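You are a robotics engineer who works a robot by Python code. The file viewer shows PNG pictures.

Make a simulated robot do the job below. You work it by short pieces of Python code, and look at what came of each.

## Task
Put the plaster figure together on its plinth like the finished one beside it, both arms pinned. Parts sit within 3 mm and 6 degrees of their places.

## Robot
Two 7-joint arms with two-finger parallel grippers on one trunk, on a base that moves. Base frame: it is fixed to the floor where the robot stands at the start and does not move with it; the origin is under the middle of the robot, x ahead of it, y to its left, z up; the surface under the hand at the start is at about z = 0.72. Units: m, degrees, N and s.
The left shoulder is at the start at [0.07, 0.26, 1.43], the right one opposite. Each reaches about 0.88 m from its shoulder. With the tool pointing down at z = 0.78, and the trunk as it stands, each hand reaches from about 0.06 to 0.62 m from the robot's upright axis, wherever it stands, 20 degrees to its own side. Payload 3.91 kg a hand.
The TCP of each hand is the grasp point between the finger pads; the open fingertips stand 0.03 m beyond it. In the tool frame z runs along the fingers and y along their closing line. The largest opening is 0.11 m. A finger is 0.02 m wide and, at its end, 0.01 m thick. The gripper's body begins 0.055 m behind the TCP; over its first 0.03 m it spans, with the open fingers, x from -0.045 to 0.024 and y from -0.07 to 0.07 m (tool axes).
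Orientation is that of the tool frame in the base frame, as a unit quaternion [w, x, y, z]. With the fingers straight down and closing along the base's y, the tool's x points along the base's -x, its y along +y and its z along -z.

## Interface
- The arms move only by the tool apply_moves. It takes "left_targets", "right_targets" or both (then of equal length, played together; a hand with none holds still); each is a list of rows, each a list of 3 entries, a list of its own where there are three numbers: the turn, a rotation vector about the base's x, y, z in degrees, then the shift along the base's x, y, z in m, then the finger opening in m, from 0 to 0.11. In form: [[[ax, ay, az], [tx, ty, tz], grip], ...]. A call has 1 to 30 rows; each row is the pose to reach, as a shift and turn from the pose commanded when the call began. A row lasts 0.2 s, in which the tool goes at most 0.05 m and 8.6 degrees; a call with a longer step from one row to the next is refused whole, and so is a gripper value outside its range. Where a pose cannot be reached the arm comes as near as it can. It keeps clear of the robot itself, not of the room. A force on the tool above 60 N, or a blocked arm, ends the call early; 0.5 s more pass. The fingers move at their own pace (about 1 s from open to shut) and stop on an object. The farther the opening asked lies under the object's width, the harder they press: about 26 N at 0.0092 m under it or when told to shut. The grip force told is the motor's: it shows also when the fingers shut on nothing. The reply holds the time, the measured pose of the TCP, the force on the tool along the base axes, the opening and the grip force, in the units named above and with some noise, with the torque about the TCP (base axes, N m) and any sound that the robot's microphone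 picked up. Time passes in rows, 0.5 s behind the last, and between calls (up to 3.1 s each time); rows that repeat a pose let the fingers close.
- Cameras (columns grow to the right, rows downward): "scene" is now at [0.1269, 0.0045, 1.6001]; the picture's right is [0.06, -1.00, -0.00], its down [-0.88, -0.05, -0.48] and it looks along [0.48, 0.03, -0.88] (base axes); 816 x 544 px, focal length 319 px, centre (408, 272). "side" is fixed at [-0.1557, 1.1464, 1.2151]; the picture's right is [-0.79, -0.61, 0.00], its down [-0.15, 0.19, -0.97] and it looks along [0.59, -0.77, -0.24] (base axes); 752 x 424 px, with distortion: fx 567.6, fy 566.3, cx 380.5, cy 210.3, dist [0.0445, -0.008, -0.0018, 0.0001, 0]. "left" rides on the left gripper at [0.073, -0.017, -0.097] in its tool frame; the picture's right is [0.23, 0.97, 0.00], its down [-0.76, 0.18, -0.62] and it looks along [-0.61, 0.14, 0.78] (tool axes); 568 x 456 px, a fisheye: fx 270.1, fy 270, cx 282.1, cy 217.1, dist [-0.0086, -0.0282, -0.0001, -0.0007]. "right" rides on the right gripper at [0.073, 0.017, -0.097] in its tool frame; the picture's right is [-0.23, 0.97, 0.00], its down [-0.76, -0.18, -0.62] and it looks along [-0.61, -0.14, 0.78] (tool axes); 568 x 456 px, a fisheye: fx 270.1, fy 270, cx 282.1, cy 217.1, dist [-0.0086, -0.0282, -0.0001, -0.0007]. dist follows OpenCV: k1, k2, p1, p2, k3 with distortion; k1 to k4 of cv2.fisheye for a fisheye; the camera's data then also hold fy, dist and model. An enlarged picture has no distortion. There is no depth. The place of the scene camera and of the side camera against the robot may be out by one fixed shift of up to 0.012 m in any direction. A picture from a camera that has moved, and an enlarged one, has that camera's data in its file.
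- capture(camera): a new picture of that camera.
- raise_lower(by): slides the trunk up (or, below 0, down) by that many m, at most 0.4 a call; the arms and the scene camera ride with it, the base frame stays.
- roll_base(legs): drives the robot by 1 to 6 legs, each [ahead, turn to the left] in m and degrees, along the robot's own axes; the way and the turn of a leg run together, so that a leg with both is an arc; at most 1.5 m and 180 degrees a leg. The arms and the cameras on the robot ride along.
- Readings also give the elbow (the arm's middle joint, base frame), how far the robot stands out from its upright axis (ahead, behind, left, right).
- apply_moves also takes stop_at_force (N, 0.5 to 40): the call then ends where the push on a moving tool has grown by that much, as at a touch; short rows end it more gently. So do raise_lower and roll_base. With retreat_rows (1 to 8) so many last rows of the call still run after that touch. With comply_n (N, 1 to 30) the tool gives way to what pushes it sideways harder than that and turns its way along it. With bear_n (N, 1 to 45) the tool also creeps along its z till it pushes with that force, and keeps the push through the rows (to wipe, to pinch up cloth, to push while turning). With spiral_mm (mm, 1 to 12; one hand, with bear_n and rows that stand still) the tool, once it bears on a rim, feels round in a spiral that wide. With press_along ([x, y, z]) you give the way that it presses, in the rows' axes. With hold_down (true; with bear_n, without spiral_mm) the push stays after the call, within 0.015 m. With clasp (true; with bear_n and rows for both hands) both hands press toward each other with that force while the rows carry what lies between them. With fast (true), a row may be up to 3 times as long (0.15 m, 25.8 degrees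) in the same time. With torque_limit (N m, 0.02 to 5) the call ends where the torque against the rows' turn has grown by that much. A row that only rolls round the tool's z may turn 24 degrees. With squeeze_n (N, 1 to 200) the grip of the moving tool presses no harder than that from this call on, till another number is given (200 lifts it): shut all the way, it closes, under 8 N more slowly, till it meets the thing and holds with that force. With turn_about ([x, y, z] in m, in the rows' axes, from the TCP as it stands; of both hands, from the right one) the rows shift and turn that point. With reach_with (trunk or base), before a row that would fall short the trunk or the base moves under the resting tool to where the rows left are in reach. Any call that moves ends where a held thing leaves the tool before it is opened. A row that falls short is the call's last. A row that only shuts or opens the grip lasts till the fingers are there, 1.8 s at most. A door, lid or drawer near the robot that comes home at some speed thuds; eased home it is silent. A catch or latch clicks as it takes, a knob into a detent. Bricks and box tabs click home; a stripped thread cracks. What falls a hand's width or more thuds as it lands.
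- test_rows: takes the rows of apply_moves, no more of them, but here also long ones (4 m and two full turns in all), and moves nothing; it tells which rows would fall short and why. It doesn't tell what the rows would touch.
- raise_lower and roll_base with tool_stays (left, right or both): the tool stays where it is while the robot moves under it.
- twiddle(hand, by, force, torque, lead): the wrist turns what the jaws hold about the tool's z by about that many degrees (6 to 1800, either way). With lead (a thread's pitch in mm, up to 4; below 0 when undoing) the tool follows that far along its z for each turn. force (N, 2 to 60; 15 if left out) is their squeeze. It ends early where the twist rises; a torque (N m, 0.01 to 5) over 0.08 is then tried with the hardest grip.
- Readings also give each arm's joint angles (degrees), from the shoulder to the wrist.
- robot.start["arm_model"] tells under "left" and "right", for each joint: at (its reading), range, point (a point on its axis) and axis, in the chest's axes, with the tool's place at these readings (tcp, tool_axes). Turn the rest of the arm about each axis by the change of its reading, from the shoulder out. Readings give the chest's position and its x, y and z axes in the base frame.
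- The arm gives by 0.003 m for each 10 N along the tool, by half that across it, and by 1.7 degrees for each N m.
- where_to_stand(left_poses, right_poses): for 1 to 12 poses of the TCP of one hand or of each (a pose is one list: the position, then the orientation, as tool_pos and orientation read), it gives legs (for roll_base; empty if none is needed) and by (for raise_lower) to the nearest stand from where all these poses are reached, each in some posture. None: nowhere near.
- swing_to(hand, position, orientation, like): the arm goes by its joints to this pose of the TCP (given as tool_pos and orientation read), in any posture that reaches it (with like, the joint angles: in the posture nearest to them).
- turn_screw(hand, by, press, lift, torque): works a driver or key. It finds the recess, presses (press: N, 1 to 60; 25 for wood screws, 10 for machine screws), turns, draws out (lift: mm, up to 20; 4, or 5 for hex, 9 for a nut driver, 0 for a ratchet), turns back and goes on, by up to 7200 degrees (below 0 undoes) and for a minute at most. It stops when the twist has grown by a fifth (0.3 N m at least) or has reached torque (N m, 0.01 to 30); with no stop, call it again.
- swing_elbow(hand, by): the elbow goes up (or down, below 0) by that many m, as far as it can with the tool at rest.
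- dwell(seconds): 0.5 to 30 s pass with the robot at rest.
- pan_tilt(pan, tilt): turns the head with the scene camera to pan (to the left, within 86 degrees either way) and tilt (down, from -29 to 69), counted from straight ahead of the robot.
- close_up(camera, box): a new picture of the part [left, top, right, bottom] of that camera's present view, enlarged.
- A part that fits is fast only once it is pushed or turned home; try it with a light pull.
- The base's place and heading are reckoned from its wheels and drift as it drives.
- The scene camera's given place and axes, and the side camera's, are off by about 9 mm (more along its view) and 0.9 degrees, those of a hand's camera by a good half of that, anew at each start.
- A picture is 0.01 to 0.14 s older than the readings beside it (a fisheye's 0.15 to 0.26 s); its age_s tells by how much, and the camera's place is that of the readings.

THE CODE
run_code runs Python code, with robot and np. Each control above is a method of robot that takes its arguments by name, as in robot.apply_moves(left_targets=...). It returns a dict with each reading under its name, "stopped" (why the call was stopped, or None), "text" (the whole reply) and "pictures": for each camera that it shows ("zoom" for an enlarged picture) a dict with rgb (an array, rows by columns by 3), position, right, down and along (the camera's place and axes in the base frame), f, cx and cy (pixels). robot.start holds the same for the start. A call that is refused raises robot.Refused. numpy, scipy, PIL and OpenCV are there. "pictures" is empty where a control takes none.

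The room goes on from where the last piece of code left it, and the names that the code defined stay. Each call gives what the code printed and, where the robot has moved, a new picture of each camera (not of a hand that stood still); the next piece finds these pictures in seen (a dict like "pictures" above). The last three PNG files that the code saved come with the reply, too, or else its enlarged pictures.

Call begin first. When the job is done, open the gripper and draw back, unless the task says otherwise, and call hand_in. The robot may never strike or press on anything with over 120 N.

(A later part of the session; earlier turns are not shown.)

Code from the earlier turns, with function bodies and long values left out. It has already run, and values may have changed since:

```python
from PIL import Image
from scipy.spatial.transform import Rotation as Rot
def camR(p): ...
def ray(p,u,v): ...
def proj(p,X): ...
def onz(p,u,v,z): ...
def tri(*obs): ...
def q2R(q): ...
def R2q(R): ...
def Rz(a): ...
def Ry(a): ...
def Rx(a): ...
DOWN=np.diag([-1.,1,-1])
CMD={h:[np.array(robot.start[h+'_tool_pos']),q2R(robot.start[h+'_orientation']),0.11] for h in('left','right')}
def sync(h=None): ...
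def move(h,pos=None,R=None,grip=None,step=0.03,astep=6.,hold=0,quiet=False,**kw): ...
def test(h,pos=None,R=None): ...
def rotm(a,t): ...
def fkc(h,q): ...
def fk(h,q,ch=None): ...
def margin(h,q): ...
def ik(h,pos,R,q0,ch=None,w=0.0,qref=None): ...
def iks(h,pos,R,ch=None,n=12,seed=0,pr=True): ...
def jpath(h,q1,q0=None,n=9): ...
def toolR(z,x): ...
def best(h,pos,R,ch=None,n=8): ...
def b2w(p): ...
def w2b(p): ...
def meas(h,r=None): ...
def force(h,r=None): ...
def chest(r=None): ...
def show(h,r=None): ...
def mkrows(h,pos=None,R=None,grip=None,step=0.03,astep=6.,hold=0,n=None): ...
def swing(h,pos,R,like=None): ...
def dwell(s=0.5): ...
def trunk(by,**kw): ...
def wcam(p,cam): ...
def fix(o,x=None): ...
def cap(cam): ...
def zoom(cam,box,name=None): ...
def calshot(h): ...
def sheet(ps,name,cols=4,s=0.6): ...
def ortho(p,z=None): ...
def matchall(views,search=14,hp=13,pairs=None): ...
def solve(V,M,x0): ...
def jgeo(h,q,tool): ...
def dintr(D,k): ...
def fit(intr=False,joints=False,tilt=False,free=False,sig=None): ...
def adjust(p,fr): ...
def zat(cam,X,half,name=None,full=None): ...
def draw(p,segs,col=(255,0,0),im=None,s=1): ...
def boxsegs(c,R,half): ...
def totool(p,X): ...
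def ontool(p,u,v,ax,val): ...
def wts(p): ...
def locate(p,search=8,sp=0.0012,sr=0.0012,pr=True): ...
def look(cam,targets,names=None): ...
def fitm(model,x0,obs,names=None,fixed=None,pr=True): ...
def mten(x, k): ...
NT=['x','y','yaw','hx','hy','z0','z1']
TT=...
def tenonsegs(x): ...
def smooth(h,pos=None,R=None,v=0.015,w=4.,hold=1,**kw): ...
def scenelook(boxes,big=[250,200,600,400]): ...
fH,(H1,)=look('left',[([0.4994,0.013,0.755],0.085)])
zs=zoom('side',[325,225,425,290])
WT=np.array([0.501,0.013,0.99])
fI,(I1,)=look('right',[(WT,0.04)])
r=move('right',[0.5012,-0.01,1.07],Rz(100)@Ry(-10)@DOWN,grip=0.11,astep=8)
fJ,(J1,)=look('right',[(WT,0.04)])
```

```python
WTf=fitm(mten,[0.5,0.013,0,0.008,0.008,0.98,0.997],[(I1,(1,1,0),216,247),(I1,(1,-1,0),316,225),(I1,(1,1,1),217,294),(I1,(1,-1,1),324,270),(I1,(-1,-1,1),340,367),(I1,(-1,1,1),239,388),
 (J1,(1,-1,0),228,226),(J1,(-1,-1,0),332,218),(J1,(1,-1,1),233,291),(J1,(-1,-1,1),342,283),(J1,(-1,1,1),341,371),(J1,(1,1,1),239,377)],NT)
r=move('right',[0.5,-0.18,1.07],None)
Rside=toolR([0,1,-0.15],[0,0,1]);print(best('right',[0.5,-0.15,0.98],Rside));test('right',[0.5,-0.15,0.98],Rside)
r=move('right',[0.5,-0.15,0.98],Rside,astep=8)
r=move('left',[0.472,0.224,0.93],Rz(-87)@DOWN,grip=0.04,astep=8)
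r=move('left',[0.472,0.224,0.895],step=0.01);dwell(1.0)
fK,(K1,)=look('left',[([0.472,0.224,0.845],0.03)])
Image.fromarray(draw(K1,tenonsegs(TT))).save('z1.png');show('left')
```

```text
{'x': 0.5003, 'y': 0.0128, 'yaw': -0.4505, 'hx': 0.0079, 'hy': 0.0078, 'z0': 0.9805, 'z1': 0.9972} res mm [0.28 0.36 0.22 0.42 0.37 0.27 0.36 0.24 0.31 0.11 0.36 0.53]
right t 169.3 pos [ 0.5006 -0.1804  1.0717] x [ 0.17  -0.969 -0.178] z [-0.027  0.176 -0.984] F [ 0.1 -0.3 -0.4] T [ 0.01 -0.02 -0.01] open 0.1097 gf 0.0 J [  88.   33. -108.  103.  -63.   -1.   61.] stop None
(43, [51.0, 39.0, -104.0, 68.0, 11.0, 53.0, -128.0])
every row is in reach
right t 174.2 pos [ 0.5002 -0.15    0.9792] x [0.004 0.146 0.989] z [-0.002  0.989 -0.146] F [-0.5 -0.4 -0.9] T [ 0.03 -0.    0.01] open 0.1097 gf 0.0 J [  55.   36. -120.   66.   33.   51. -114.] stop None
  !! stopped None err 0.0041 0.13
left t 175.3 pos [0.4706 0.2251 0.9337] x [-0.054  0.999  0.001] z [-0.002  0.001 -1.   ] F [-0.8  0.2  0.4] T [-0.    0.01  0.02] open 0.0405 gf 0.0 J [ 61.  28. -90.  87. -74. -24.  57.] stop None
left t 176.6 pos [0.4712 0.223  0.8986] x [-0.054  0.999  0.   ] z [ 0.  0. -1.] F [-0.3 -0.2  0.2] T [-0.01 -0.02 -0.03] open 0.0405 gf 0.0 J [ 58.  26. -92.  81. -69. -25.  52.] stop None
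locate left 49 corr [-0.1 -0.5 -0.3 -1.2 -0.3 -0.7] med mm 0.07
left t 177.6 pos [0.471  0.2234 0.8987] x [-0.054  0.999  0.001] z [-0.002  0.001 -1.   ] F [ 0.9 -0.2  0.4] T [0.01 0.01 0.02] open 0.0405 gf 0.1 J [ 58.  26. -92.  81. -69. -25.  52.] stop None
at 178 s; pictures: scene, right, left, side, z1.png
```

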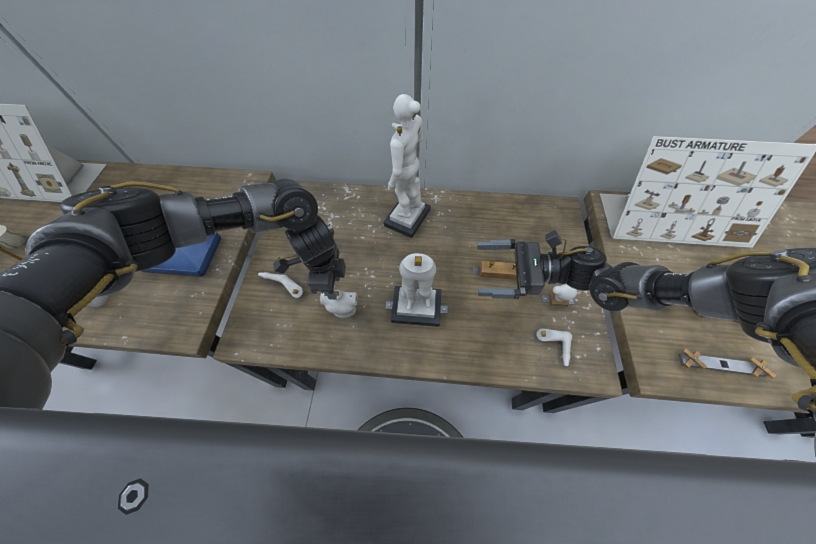

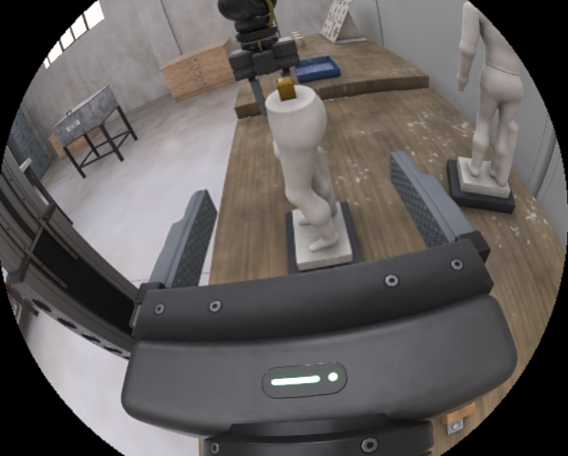

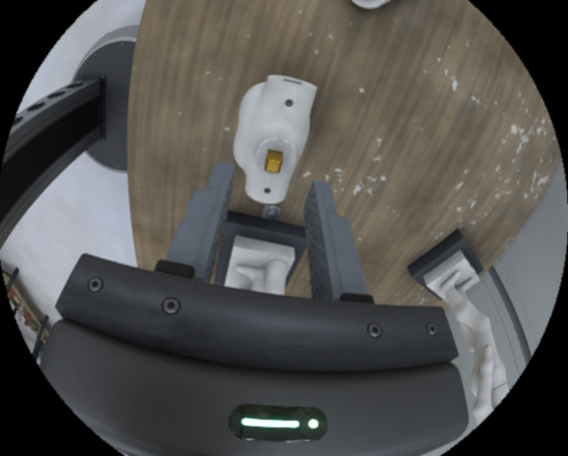

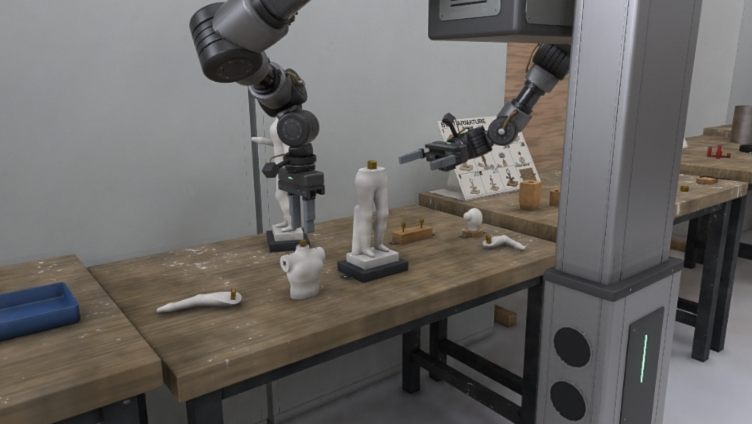

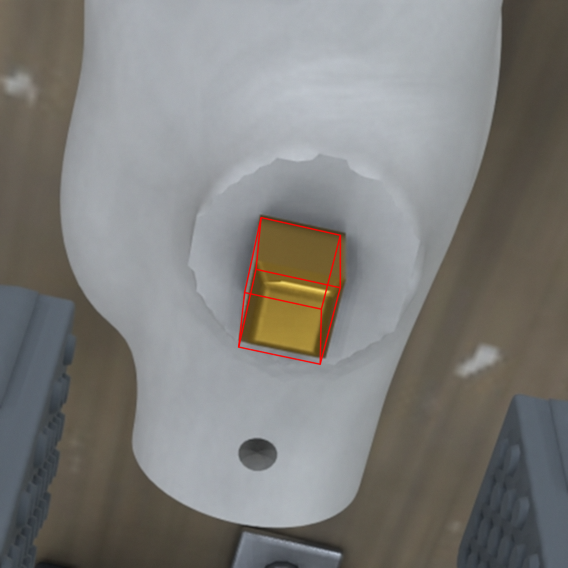

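```python
def fine(h,pos,R=None,tol=0.0005,n=3,grip=None,**kw):
    "in free air: correct till the measured pose is the asked one"
    pos=np.array(pos,float);R=CMD[h][1] if R is None else R
    for i in range(n):
        dwell(0.5);sync(h);p,Rm=meas(h)
        if np.linalg.norm(p-pos)<tol and np.degrees(Rot.from_matrix(Rm@R.T).magnitude())<0.35 and (grip is None or grip==CMD[h][2]): break
        r=move(h,pos,R,grip,step=0.005,astep=3,quiet=True,**kw)
        if r['stopped']:break
    else: dwell(0.5);sync(h)
    CMD[h][1]=R;show(h)
Rg=Rz(-87)@DOWN
fine('left',[0.4722,0.2250,0.885],Rg,grip=0.026)
r=move('left',[0.4722,0.2250,0.8655],step=0.005,stop_at_force=3)
fine('left',[0.4722,0.2250,0.8655],Rg)
fK,(K1,)=look('left',[([0.472,0.224,0.845],0.025)])
Image.fromarray(draw(K1,tenonsegs(TT))).save('z1.png')
```

```text
left t 180.4 pos [0.4718 0.225  0.8852] x [-0.054  0.999  0.001] z [-0.002  0.001 -1.   ] F [-0.9 -0.5  0. ] T [0.01 0.01 0.05] open 0.0257 gf 0.1 J [ 57.  26. -92.  79. -67. -25.  50.] stop None
left t 181.8 pos [0.4705 0.2257 0.8641] x [-0.054  0.999  0.001] z [-0.002  0.001 -1.   ] F [-0.5 -1.2  0.1] T [0.01 0.01 0.03] open 0.0257 gf 0.0 J [ 56.  25. -93.  75. -64. -25.  46.] stop None
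left t 185.4 pos [0.4725 0.225  0.8647] x [-0.044  0.999 -0.001] z [ 0.007 -0.    -1.   ] F [-0.7  0.3 -0.1] T [-0.01 -0.02  0.02] open 0.0257 gf 0.0 J [ 56.  25. -93.  76. -64. -26.  46.] stop None
locate left 47 corr [-0.1 -0.1  0.2 -0.8  1.3 -0.8] med mm 0.1
at 185 s; pictures: scene, left, side, z1.png
```

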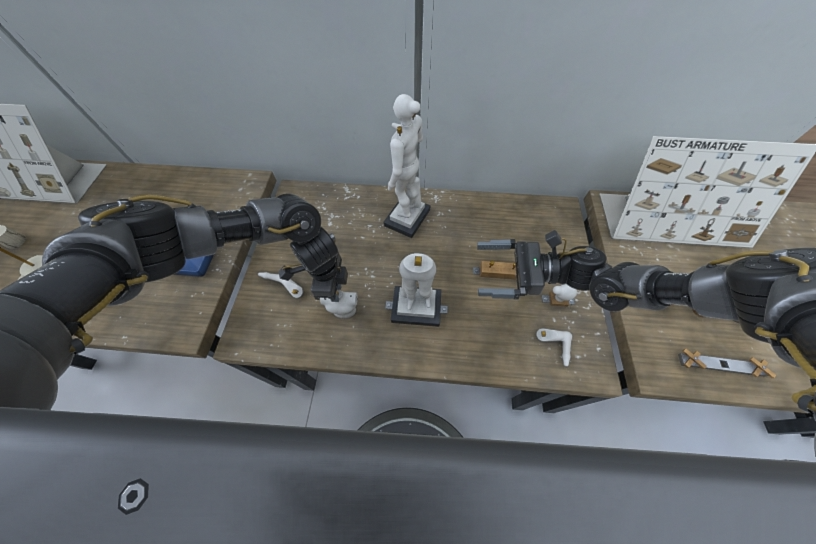

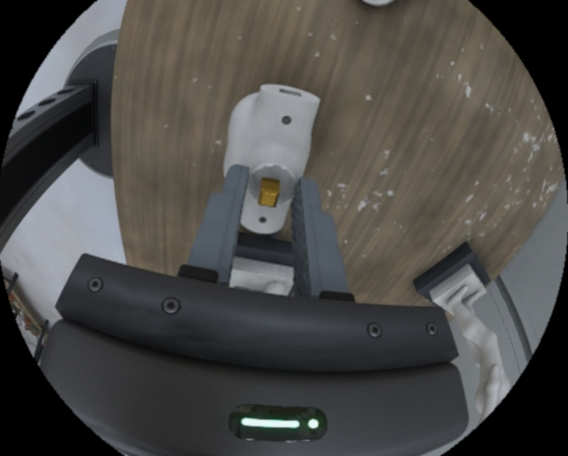

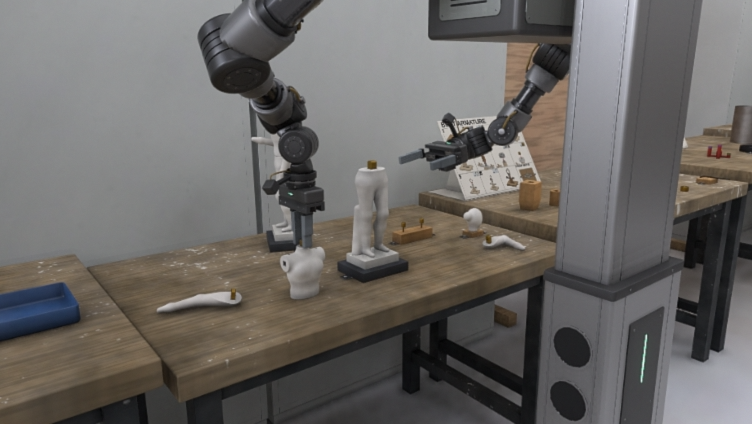

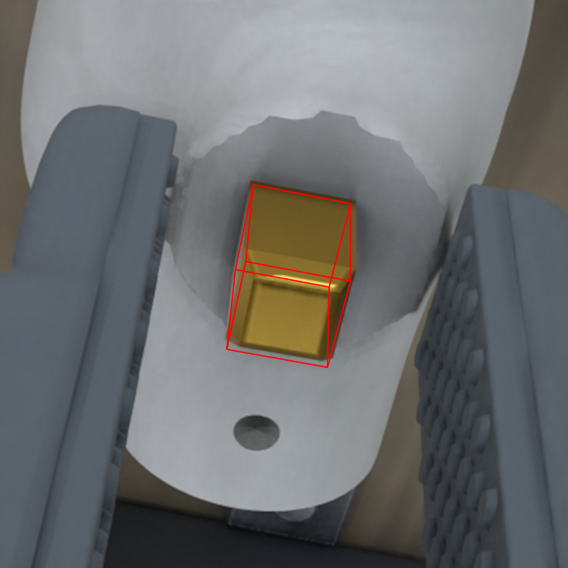

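```python
r=move('left',grip=0.014)
r=move('left',grip=0.0,hold=3)
pGt=meas('left')
r=move('left',CMD['left'][0]+[0,0,0.015],step=0.004,hold=3)
dwell(1.0);show('left')
fK,(K1,)=look('left',[(meas('left')[0]+[0,0,-0.03],0.05)])
Image.fromarray(K1['rgb']).save('z1.png')
```

```text
left t 186.3 pos [0.4725 0.225  0.8646] x [-0.044  0.999 -0.001] z [ 0.007 -0.    -1.   ] F [ 0.2 -0.9 -0.6] T [0.01 0.   0.02] open 0.0134 gf 0.2 J [ 56.  25. -93.  75. -64. -26.  46.] stop None
left t 188.1 pos [0.4728 0.2252 0.8646] x [-0.046  0.999 -0.001] z [ 0.004 -0.001 -1.   ] F [-1.2  0.6  0.5] T [0.03 0.13 0.01] open 0.0097 gf 26.2 J [ 56.  25. -93.  75. -64. -25.  46.] stop None
left t 189.6 pos [0.4714 0.2257 0.8796] x [-0.045  0.999  0.001] z [ 0.006  0.001 -1.   ] F [ 0.3 -0.3 -2.9] T [0.01 0.01 0.01] open 0.0097 gf 26.0 J [ 57.  26. -92.  78. -66. -26.  48.] stop None
left t 190.6 pos [0.4714 0.2256 0.8795] x [-0.045  0.999  0.001] z [ 0.006  0.001 -1.   ] F [-0.1  0.7 -4.1] T [-0.01  0.03  0.04] open 0.0097 gf 25.5 J [ 57.  26. -92.  78. -66. -26.  48.] stop None
locate left 56 corr [ 0.4  2.3 -0.1 -0.5  0.8  0.6] med mm 0.07
at 191 s; pictures: scene, left, side, z1.png
```

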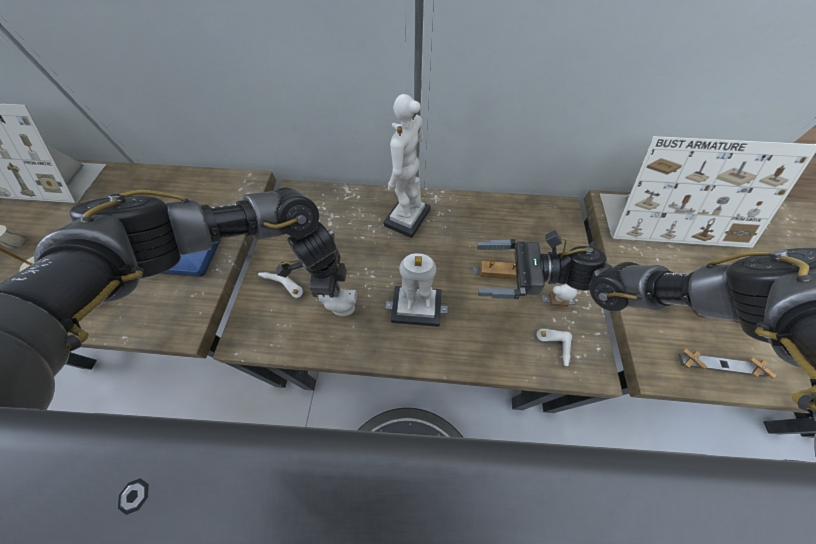

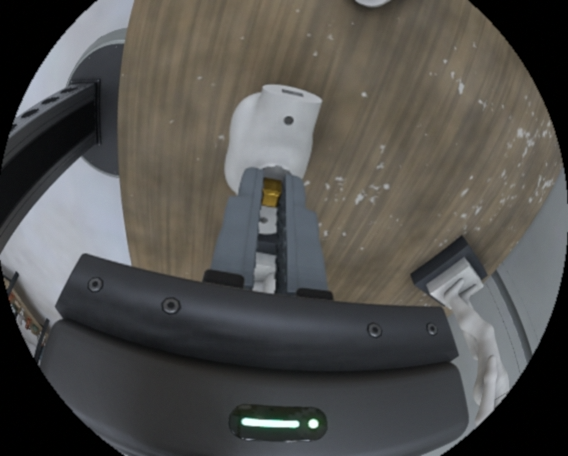

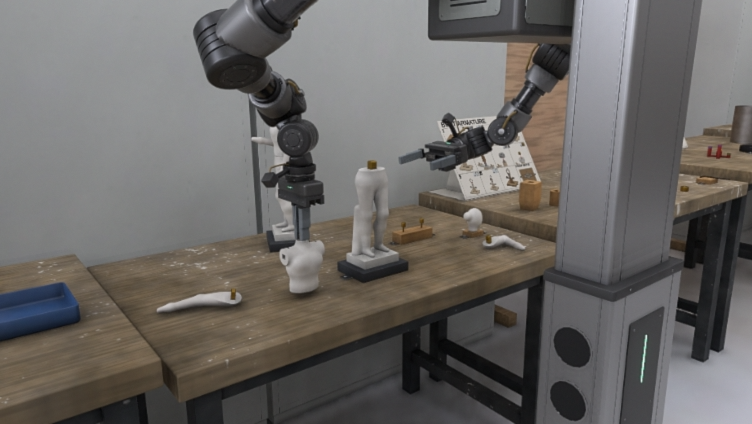

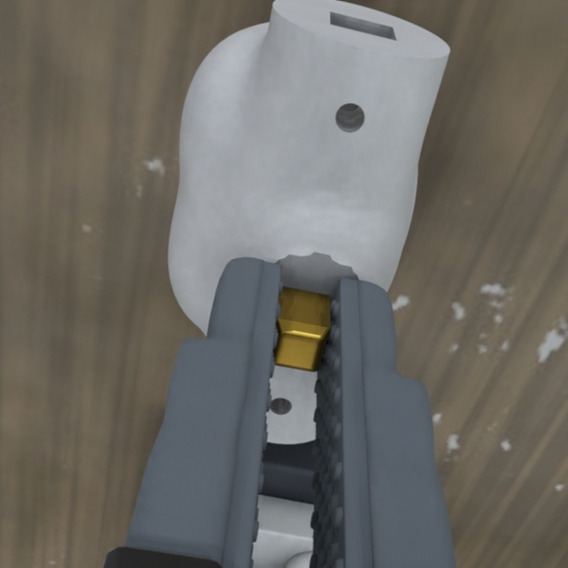

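```python
Rt=Rz(-90.3)@DOWN
test('left',[0.48,0.225,1.175],Rt)
print(best('left',[0.48,0.225,1.175],Rt),best('left',[0.5,0.013,1.175],Rt),best('left',[0.5,0.013,1.12],Rt))
```

```text
every row is in reach
(20, [110.0, 27.0, -121.0, 113.0, -64.0, 9.0, 81.0]) (19, [108.0, -4.0, -116.0, 91.0, -62.0, 17.0, 93.0]) (19, [100.0, -4.0, -116.0, 88.0, -63.0, 11.0, 90.0])
at 191 s; pictures: scene, side
```

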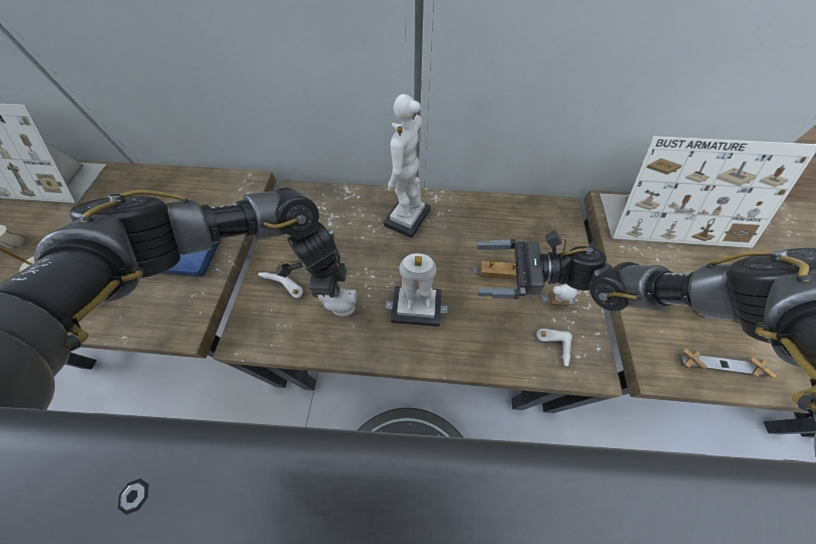

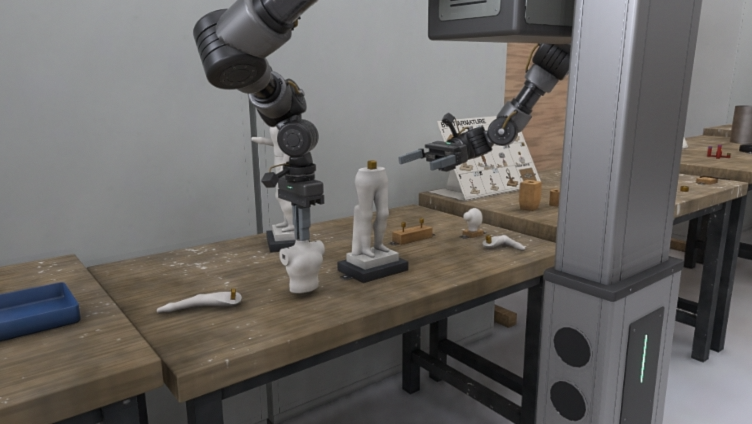

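```python
r=smooth('left',[0.48,0.225,1.18],Rt,v=0.02)
test('left',[0.5003,0.0135,1.18],Rt)
r=smooth('left',[0.5003,0.0135,1.18],Rt,v=0.02)
r=smooth('left',[0.5003,0.0135,1.152],Rt,v=0.008)
dwell(1.0);show('left')
fL,(L1,)=look('right',[([0.5,0.013,1.03],0.08)])
S2,=scenelook([[385,205,455,295]])
Image.fromarray(L1['rgb']).save('z1.png');Image.fromarray(S2['rgb']).save('z2.png')
```

```text
left t 195.5 pos [0.4798 0.225  1.1801] x [ 0.005  1.    -0.004] z [ 0.005 -0.004 -1.   ] F [-0.7 -0.1 -3.1] T [ 0.02  0.01 -0.01] open 0.0097 gf 25.3 J [ 106.   30. -112.  113.  -72.    7.   80.] stop None
every row is in reach
left t 199.2 pos [0.5005 0.0137 1.18  ] x [ 0.005  1.    -0.004] z [ 0.005 -0.004 -1.   ] F [-0.4 -1.1 -3.4] T [0.02 0.01 0.01] open 0.0097 gf 26.0 J [ 105.   -2. -110.   90.  -69.   14.   90.] stop None
left t 200.9 pos [0.5018 0.0136 1.1501] x [ 0.005  1.    -0.001] z [ 0.004 -0.001 -1.   ] F [-0.7 -0.5 -4.3] T [ 0.03 -0.01  0.01] open 0.0097 gf 26.4 J [ 102.   -2. -112.   89.  -68.   12.   90.] stop None
left t 201.9 pos [0.5018 0.0136 1.15  ] x [ 0.005  1.    -0.001] z [ 0.004 -0.001 -1.   ] F [-0.2 -0.1 -4.1] T [ 0.02  0.01 -0.02] open 0.0097 gf 26.1 J [ 102.   -2. -112.   89.  -68.   12.   90.] stop None
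locate right 7 corr [ 1.8  3.8 -1.1  1.4 -0.7 -0.2] med mm 0.15
locate scene 94 corr [ 0.  -0.2  0.   0.2 -0.1  0. ] med mm 0.08
at 202 s; pictures: scene, left, side, z1.png, z2.png
```

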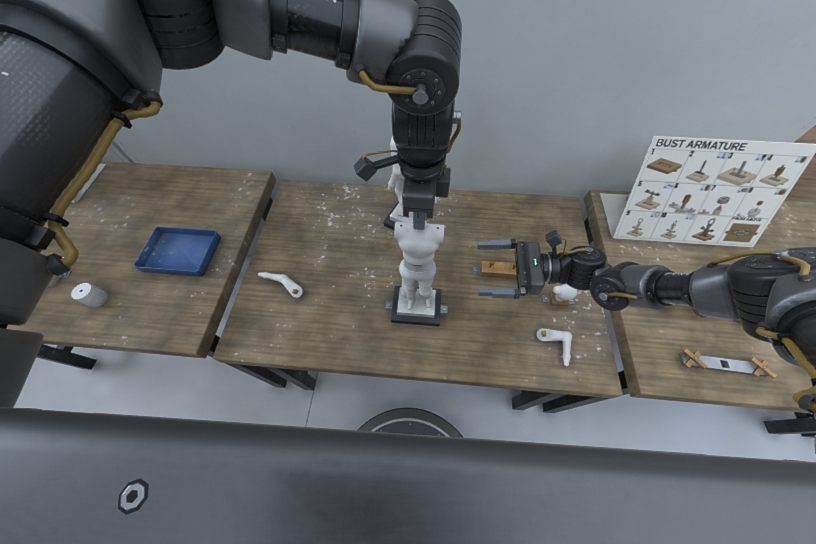

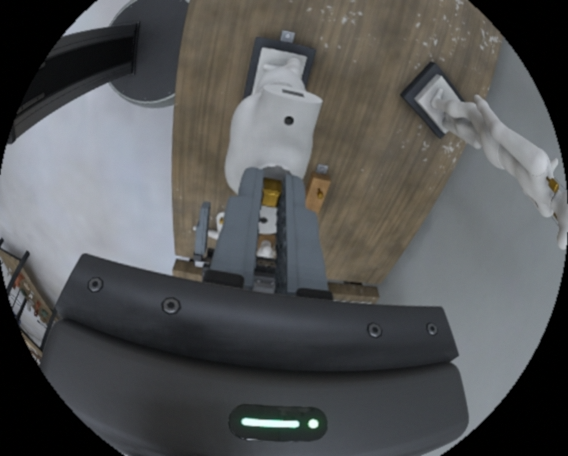

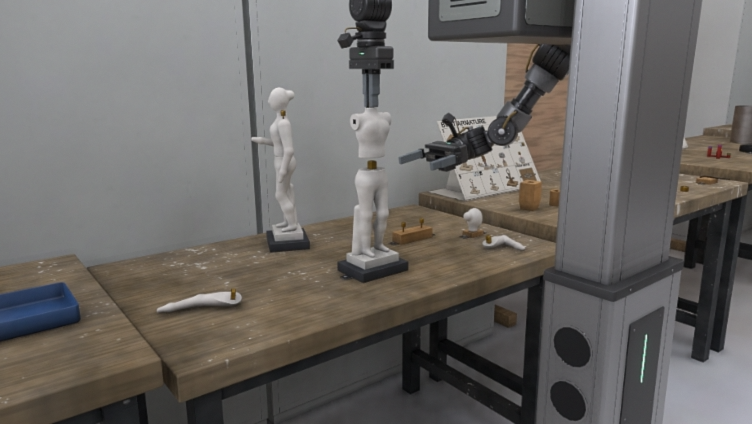

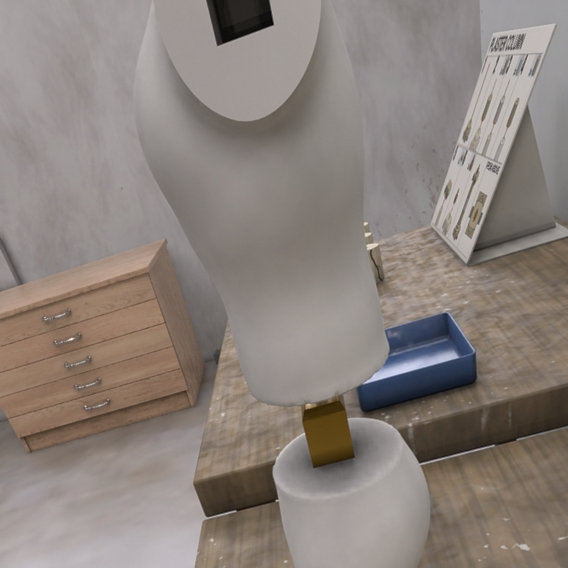

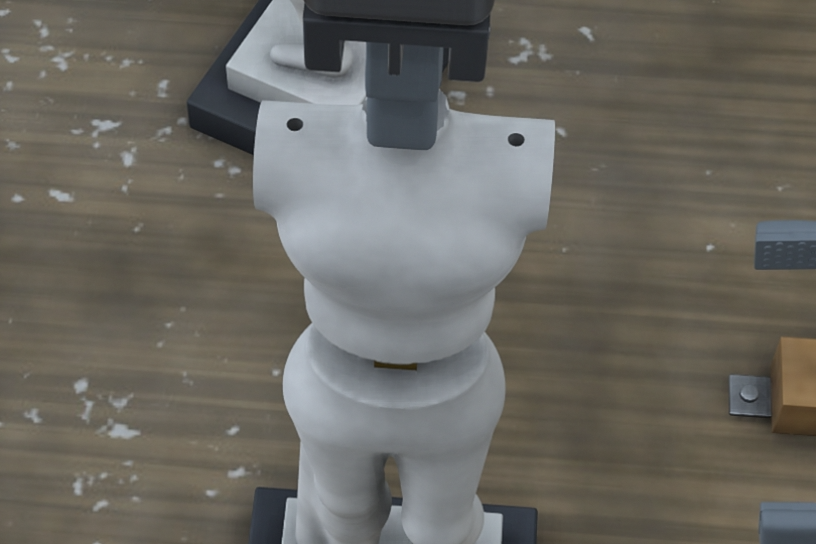

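```python
def onax(p,u,v,ax,val):
    o,d=ray(p,u,v);return o+d*(val-o[ax])/d[ax]
a=[onax(L1,u,v,1,0.013) for u,v in[(245,383),(389,350),(274,468),(404,440)]];print(a,(a[0]+a[1])/2,(a[2]+a[3])/2)
print('tenon',[onax(L1,u,v,1,0.005) for u,v in[(313,468),(354,457)]])
a=[onax(S2,u,v,0,0.5003) for u,v in[(304,290),(495,300),(309,350),(486,358)]];print(a,(a[0]+a[1])/2,(a[2]+a[3])/2)
print('tenon',[onax(S2,u,v,0,0.4923) for u,v in[(374,366),(417,369)]])
hh=[onz(S2,u,v,1.15-0.041) for u,v in[(295,124),(516,139.5)]];print(hh,(hh[0]+hh[1])/2,np.degrees(np.arctan2(-(hh[0]-hh[1])[0],(hh[0]-hh[1])[1])))
```

```text
[array([0.4771, 0.013 , 1.0078]), array([0.5279, 0.013 , 1.0055]), array([0.4788, 0.013 , 0.977 ]), array([0.5289, 0.013 , 0.9749])] [0.5025 0.013  1.0066] [0.5038 0.013  0.976 ]
tenon [array([0.4938, 0.005 , 0.9766]), array([0.5095, 0.005 , 0.9767])]
[array([0.5003, 0.0466, 1.0156]), array([ 0.5003, -0.0215,  1.0179]), array([0.5003, 0.0458, 0.9739]), array([ 0.5003, -0.0206,  0.9774])] [0.5003 0.0126 1.0168] [0.5003 0.0126 0.9756]
tenon [array([0.4923, 0.0206, 0.9792]), array([0.4923, 0.0046, 0.9793])]
[array([0.5026, 0.0474, 1.109 ]), array([ 0.5022, -0.0224,  1.109 ])] [0.5024 0.0125 1.109 ] -0.2787919692106131
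at 202 s; pictures: none, as the robot has not moved
```

```python
def creep(h,d,n,stop,hold=1,pr=True):
    "n small steps of d, till stop(F,p) is true"
    for i in range(n):
        r=move(h,CMD[h][0]+np.array(d),hold=hold,quiet=True);p,R=meas(h);F,T=force(h)
        if pr: print(i,p,np.round(F,1),np.round(T,2),'cmd',CMD[h][0])
        for l in r['text'].split('\n'):
            if any(w in l for w in('sound','heard','click','thud')): print('   >',l)
        if r['stopped'] or stop(F,p): return True
    return False
sync('left');CMD['left'][1]=meas('left')[1]
r=move('left',CMD['left'][0]+[0,0,-0.014],step=0.002,stop_at_force=2.5)
if not r['stopped']:
    r=move('left',CMD['left'][0]+[0,0,-0.010],step=0.002,stop_at_force=3)
dwell(0.6);show('left')
fL,(L1,)=look('right',[([0.5,0.013,0.99],0.05)])
Image.fromarray(L1['rgb']).save('z1.png')
```

```text
left t 203.7 pos [0.5003 0.0137 1.138 ] x [ 0.005  1.    -0.001] z [ 0.004 -0.001 -1.   ] F [-0.1  0.6 -3.5] T [-0.03 -0.04  0.05] open 0.0097 gf 25.9 J [ 100.   -3. -112.   89.  -67.   10.   90.] stop None
left t 205.0 pos [0.4999 0.0133 1.1261] x [ 0.005  1.    -0.001] z [ 0.004 -0.001 -1.   ] F [ 0.3 -0.  -3.2] T [ 0.05 -0.02 -0.04] open 0.0097 gf 25.3 J [  99.   -3. -113.   88.  -67.    9.   89.] stop None
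left t 205.6 pos [0.4999 0.0133 1.1262] x [ 0.005  1.    -0.001] z [ 0.004 -0.001 -1.   ] F [-0.8  0.2 -4. ] T [ 0.05  0.   -0.01] open 0.0097 gf 25.9 J [  99.   -3. -113.   88.  -67.    9.   89.] stop None
locate right 7 corr [ 1.8  3.8 -1.1  1.3 -0.7 -0.2] med mm 0.13
at 206 s; pictures: scene, left, side, z1.png
```

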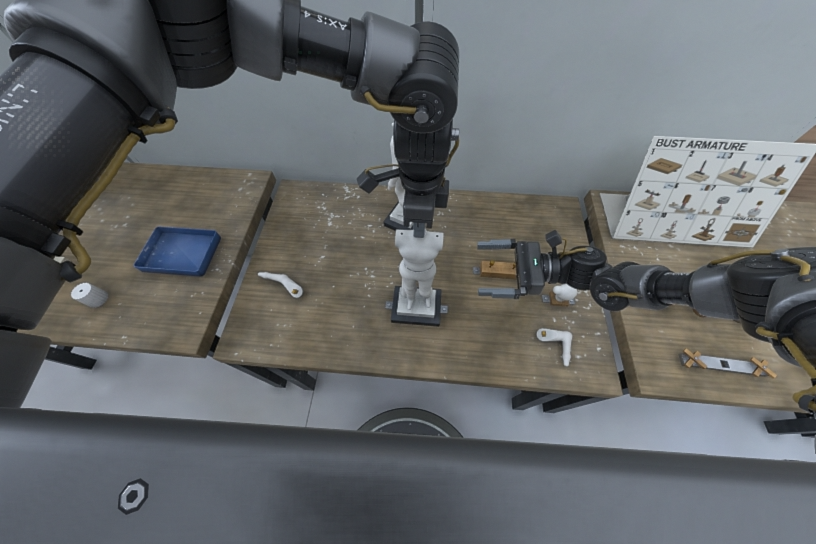

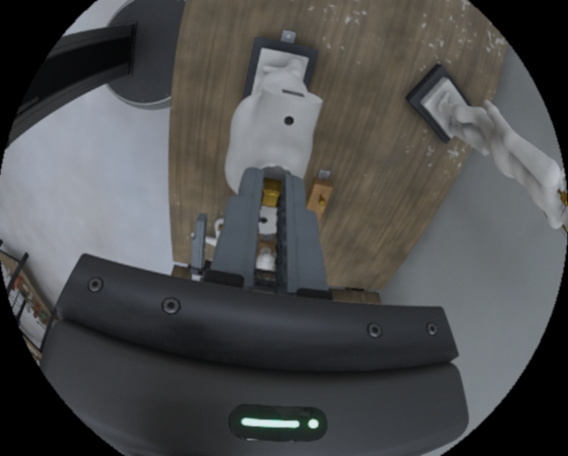

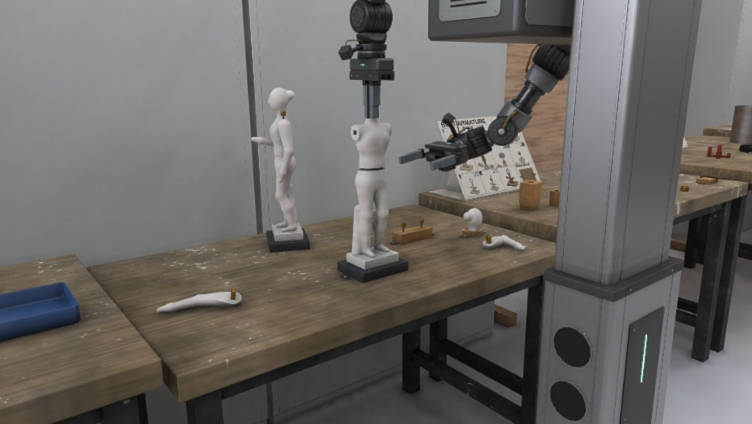

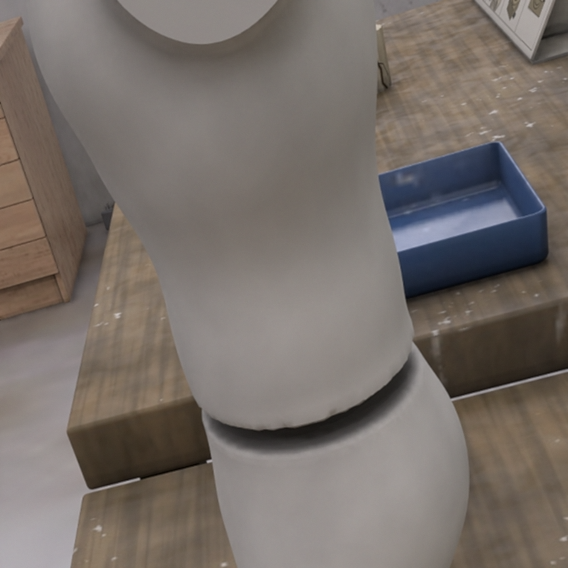

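```python
creep('left',[0,0,-0.0015],8,lambda F,p:F[2]>3)
dwell(0.6);show('left')
fL,(L1,)=look('right',[([0.5,0.013,0.99],0.05)])
Image.fromarray(L1['rgb']).save('z1.png')
```

```text
0 [0.5005 0.0136 1.1251] [-0.2  0.5 -3.1] [0.05 0.04 0.02] cmd [0.5018 0.0136 1.1245]
1 [0.5022 0.0136 1.1238] [-0.7 -0.3 -2.4] [0.04 0.03 0.  ] cmd [0.5018 0.0136 1.123 ]
2 [0.5008 0.0148 1.1225] [ 0.3  0.8 -3. ] [ 0.07 -0.03  0.  ] cmd [0.5018 0.0136 1.1215]
3 [0.5001 0.0137 1.1214] [ 1.4  0.2 -1.7] [ 0.05 -0.04  0.02] cmd [0.5018 0.0136 1.12  ]
4 [0.4999 0.0137 1.1214] [1.4 1.  0.8] [ 0.06 -0.08  0.03] cmd [0.5018 0.0136 1.1185]
  !! stopped None err 0.0047 0.11
5 [0.5002 0.0137 1.1214] [2.2 0.5 5.1] [ 0.07  0.02 -0.02] cmd [0.5018 0.0136 1.117 ]
left t 209.8 pos [0.5002 0.0137 1.1214] x [0.005 1.    0.001] z [ 0.006  0.001 -1.   ] F [1.6 0.1 4.1] T [0.06 0.05 0.  ] open 0.0097 gf 26.0 J [  99.   -3. -114.   88.  -66.    9.   89.] stop None
locate right 7 corr [ 1.8  3.8 -1.   1.2 -0.7 -0. ] med mm 0.12
at 210 s; pictures: scene, left, side, z1.png
```

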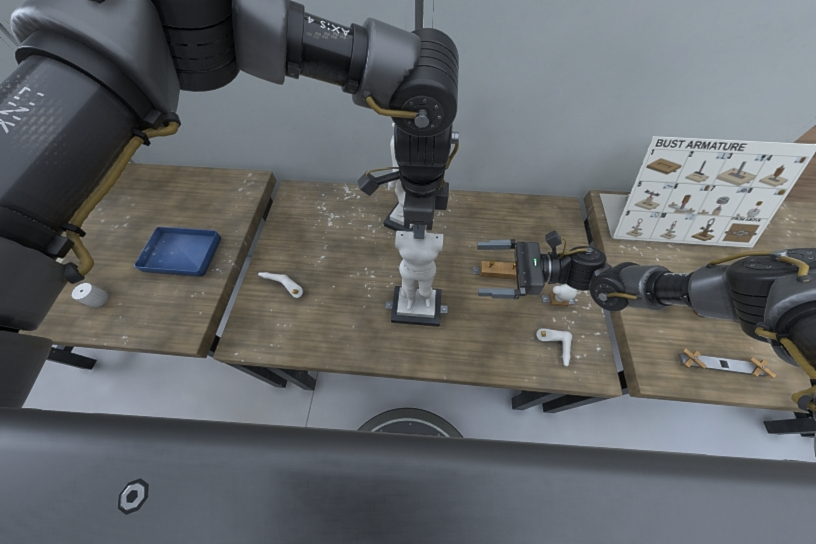

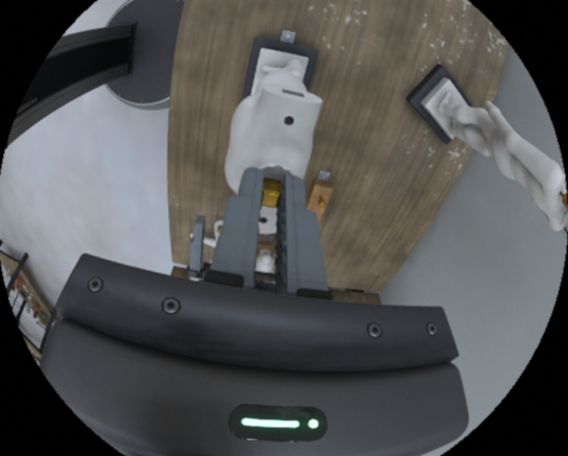

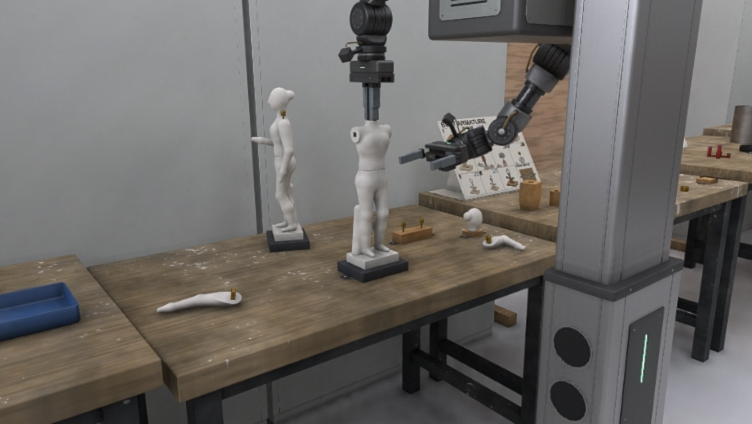

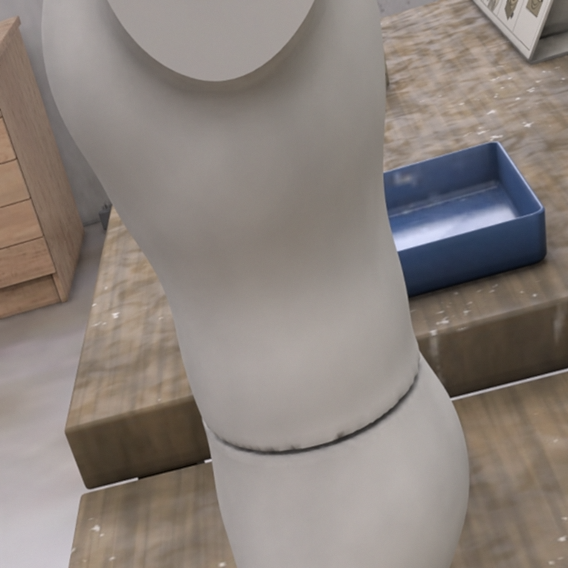

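```python
r=move('left',CMD['left'][0]+[-0.0005,0,0.002],hold=2)
r=move('left',grip=0.035,hold=2);sync('left')
r=move('left',[0.5003,0.0135,1.17],Rt,step=0.015);dwell(0.7)
fM,(M1,)=look('left',[([0.5,0.013,1.085],0.055)])
r=move('left',[0.5,0.2,1.17],Rt,grip=0.11)
r=move('right',[0.5,-0.13,1.06],toolR([0,1,0],[0,0,1]));dwell(0.7)
fN,(N1,N2)=look('right',[([0.5,-0.01,1.07],0.055),([0.502,-0.034,1.062],0.025)])
SA=np.array([0.512,0.372,0.745])
r=move('left',[0.52,0.40,1.0],Rt)
r=move('left',[0.53,0.40,0.88],Rz(-120)@DOWN);dwell(0.7)
fO,(O1,O2)=look('left',[([0.545,0.43,0.735],0.10),(SA+[0,0,0.005],0.025)])
sheet([M1,N1,N2,O1,O2],'s.png',cols=3,s=1)
```

```text
!! stopped None err 0.0042 0.49
left t 210.5 pos [0.4986 0.0144 1.1221] x [0.005 1.    0.   ] z [ 0.013  0.    -1.   ] F [1.8 0.1 3.1] T [ 0.06 -0.13  0.  ] open 0.0097 gf 25.9 J [  99.   -3. -114.   88.  -66.    9.   90.] stop None
  !! stopped None err 0.0091 0.36
left t 212.9 pos [0.4976 0.0144 1.1273] x [ 0.008  1.    -0.   ] z [ 0.01 -0.   -1.  ] F [-0.4  0.2  0.6] T [ 0.02 -0.   -0.03] open 0.0347 gf 0.1 J [  99.   -3. -113.   88.  -66.    9.   90.] stop None
  !! stopped None err 0.006 0.07
left t 214.7 pos [0.5007 0.0137 1.164 ] x [0.006 1.    0.   ] z [ 0.  0. -1.] F [-0.1 -0.  -0.2] T [-0.01  0.03  0.  ] open 0.0347 gf 0.0 J [ 103.   -2. -111.   89.  -69.   13.   90.] stop None
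locate left 27 corr [-0.6  1.  -0.4  0.7  0.3  0.5] med mm 0.09
  !! stopped None err 0.0047 0.26
left t 217.4 pos [0.5025 0.1995 1.166 ] x [ 0.005  1.    -0.002] z [-0.004 -0.002 -1.   ] F [ 0.8 -0.2 -0.7] T [ 0.01 -0.02  0.04] open 0.1097 gf 0.0 J [ 105.   24. -116.  106.  -68.    9.   78.] stop None
  !! stopped None err 0.0045 0.49
right t 218.4 pos [ 0.5004 -0.1306  1.0644] x [0.006 0.006 1.   ] z [-0.     1.    -0.006] F [-0.1 -0.8 -0.3] T [ 0.03 -0.01  0.  ] open 0.1097 gf 0.0 J [  60.   41. -118.   79.   34.   49. -112.] stop None
locate: few 0
  !! stopped None err 0.0064 0.26
left t 221.5 pos [0.5226 0.4009 0.9942] x [ 0.005  1.    -0.002] z [-0.004 -0.002 -1.   ] F [-0.1 -0.9  0.3] T [ 0.03 -0.    0.02] open 0.1097 gf 0.1 J [  88.   40. -126.   83.  -53.    3.   42.] stop None
  !! stopped None err 0.0077 0.14
left t 223.5 pos [0.5298 0.3996 0.8723] x [ 0.501  0.865 -0.002] z [-0.002 -0.001 -1.   ] F [-0.2 -0.4 -0.2] T [0.02 0.01 0.04] open 0.1097 gf 0.0 J [  72.   31. -127.   61.  -42.    6.    6.] stop None
locate left 43 corr [ 0.1  0.5 -0.3  1.1  0.7 -0. ] med mm 0.07
at 224 s; pictures: scene, right, left, side, s.png
```

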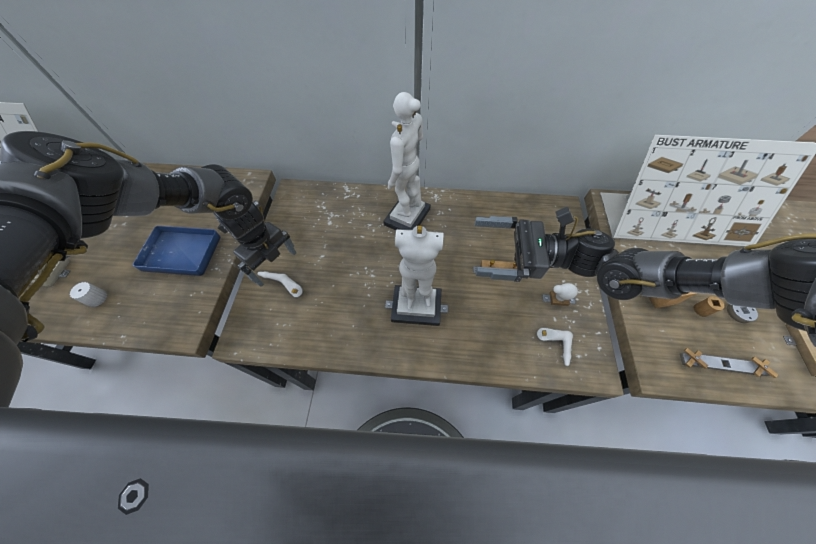

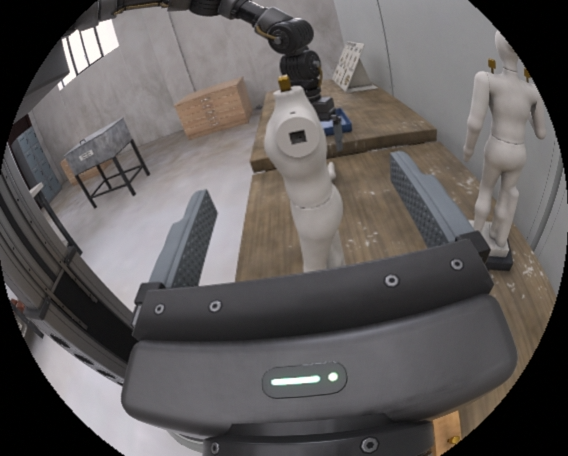

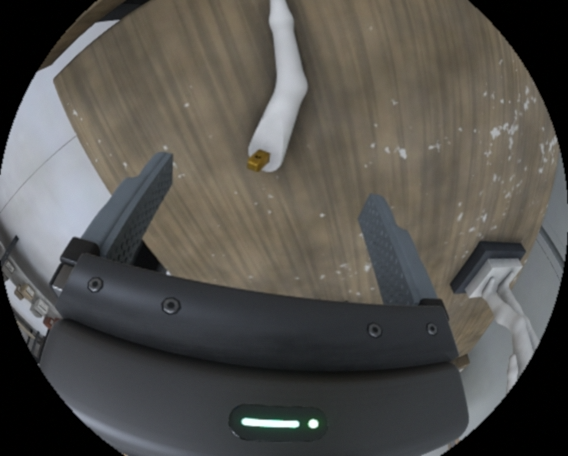

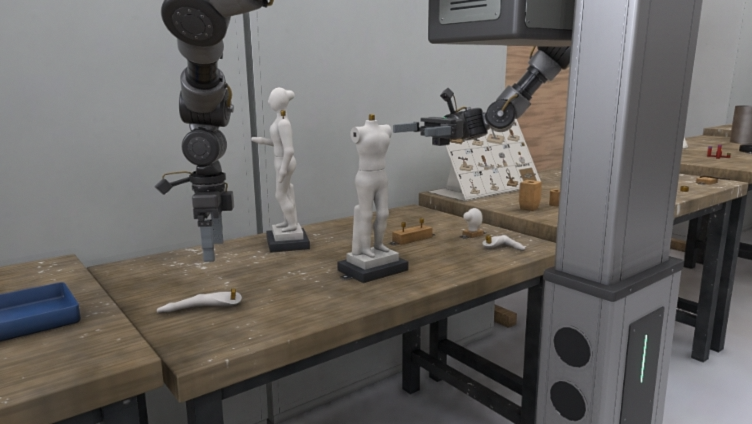

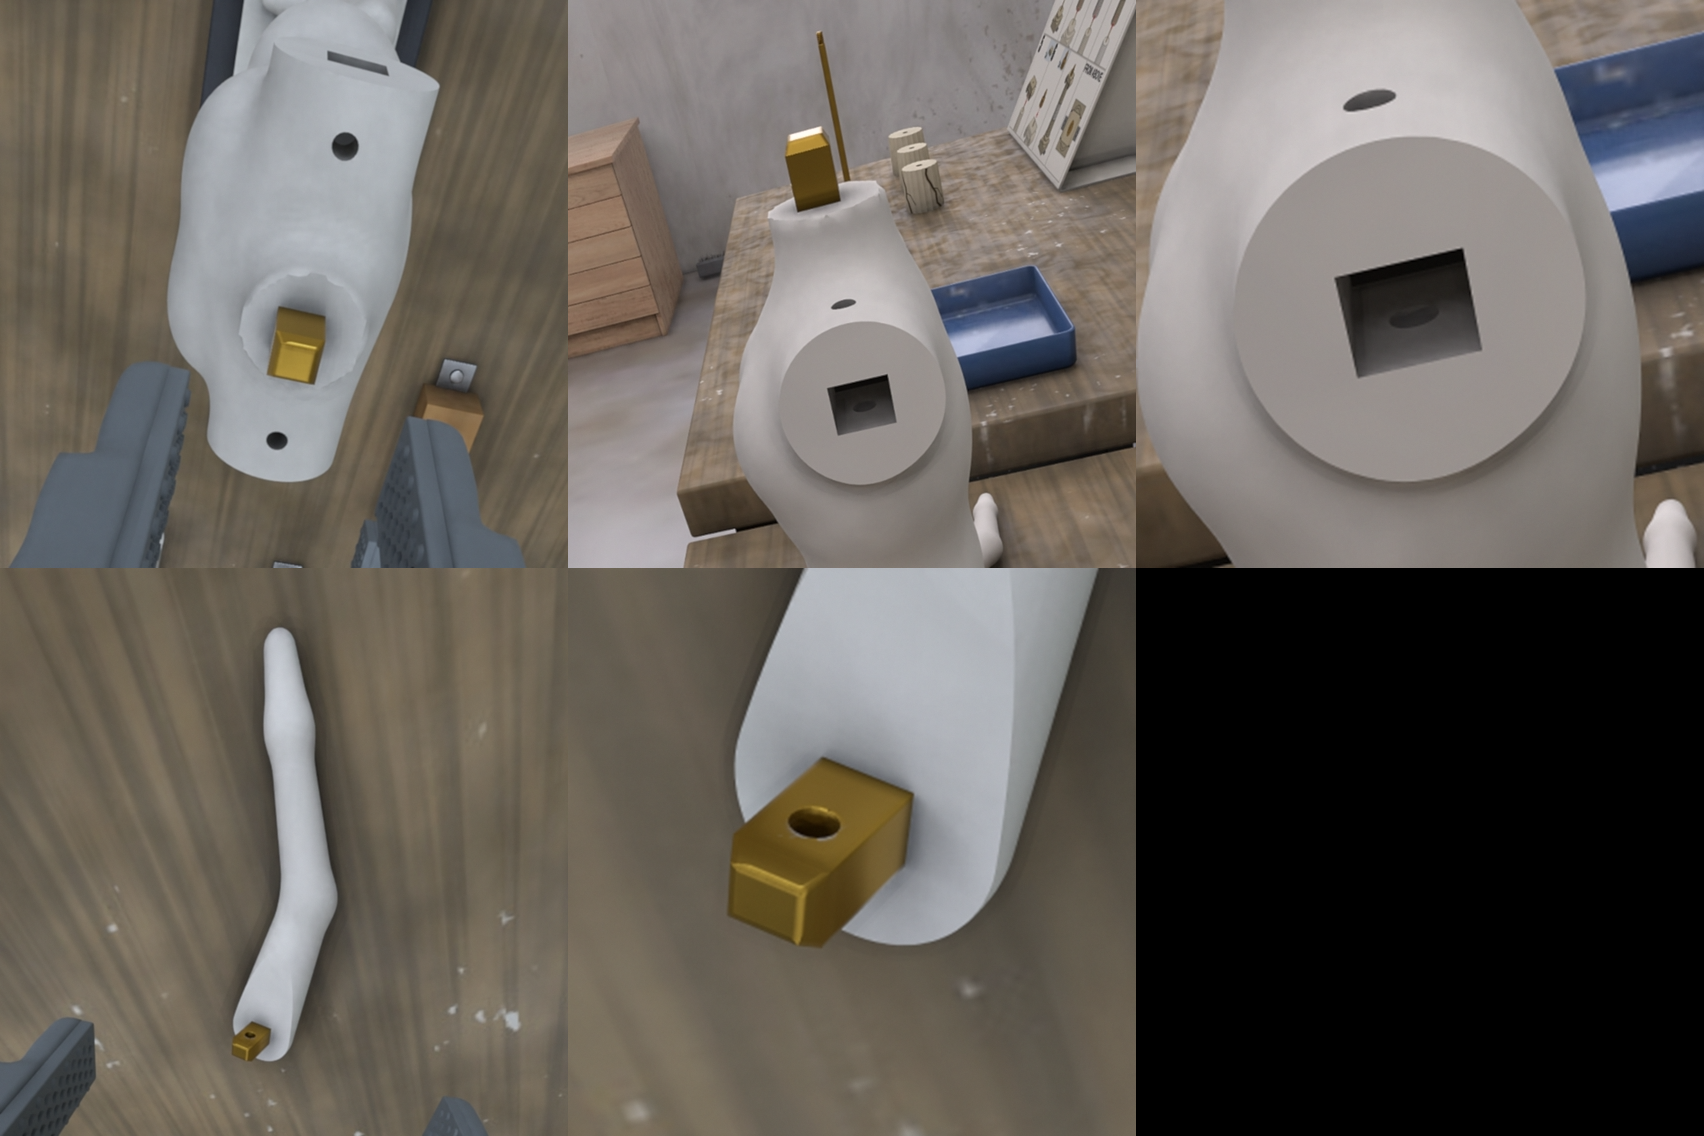

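```python
sync()
r=move('left',[0.51,0.40,0.86],Rz(-200)@DOWN,astep=8);dwell(0.7)
fP,(P1,P2)=look('left',[([0.545,0.43,0.735],0.10),(SA+[0,0,0.005],0.025)])
r=move('left',[0.52,0.40,0.86],Rz(-40)@DOWN,astep=8);dwell(0.7)
fQ,(Q1,Q2)=look('left',[([0.545,0.43,0.735],0.10),(SA+[0,0,0.005],0.025)])
sheet([P1,P2,Q1,Q2],'s.png',cols=2,s=1)
```

```text
left t 226.7 pos [0.5132 0.3998 0.8604] x [ 0.938 -0.347 -0.004] z [-0.002  0.006 -1.   ] F [0.3 0.7 0.2] T [-0.02 -0.01 -0.01] open 0.1097 gf 0.0 J [  71.   33. -126.   64.  -41.    3.  -73.] stop None
locate left 28 corr [ 0.3 -0.9  0.2  0.2 -1.1  0.3] med mm 0.08
left t 231.8 pos [0.5216 0.4007 0.8608] x [-0.767  0.642  0.002] z [-0.005 -0.003 -1.   ] F [-0.3  0.3  0.1] T [-0.02  0.    0.02] open 0.1097 gf 0.1 J [ 54.  35. -80.  54. -63. -16.  61.] stop None
locate left 30 corr [ 0.1  0.8  0.7  0.3  0.3 -0.1] med mm 0.1
at 233 s; pictures: scene, left, side, s.png
```

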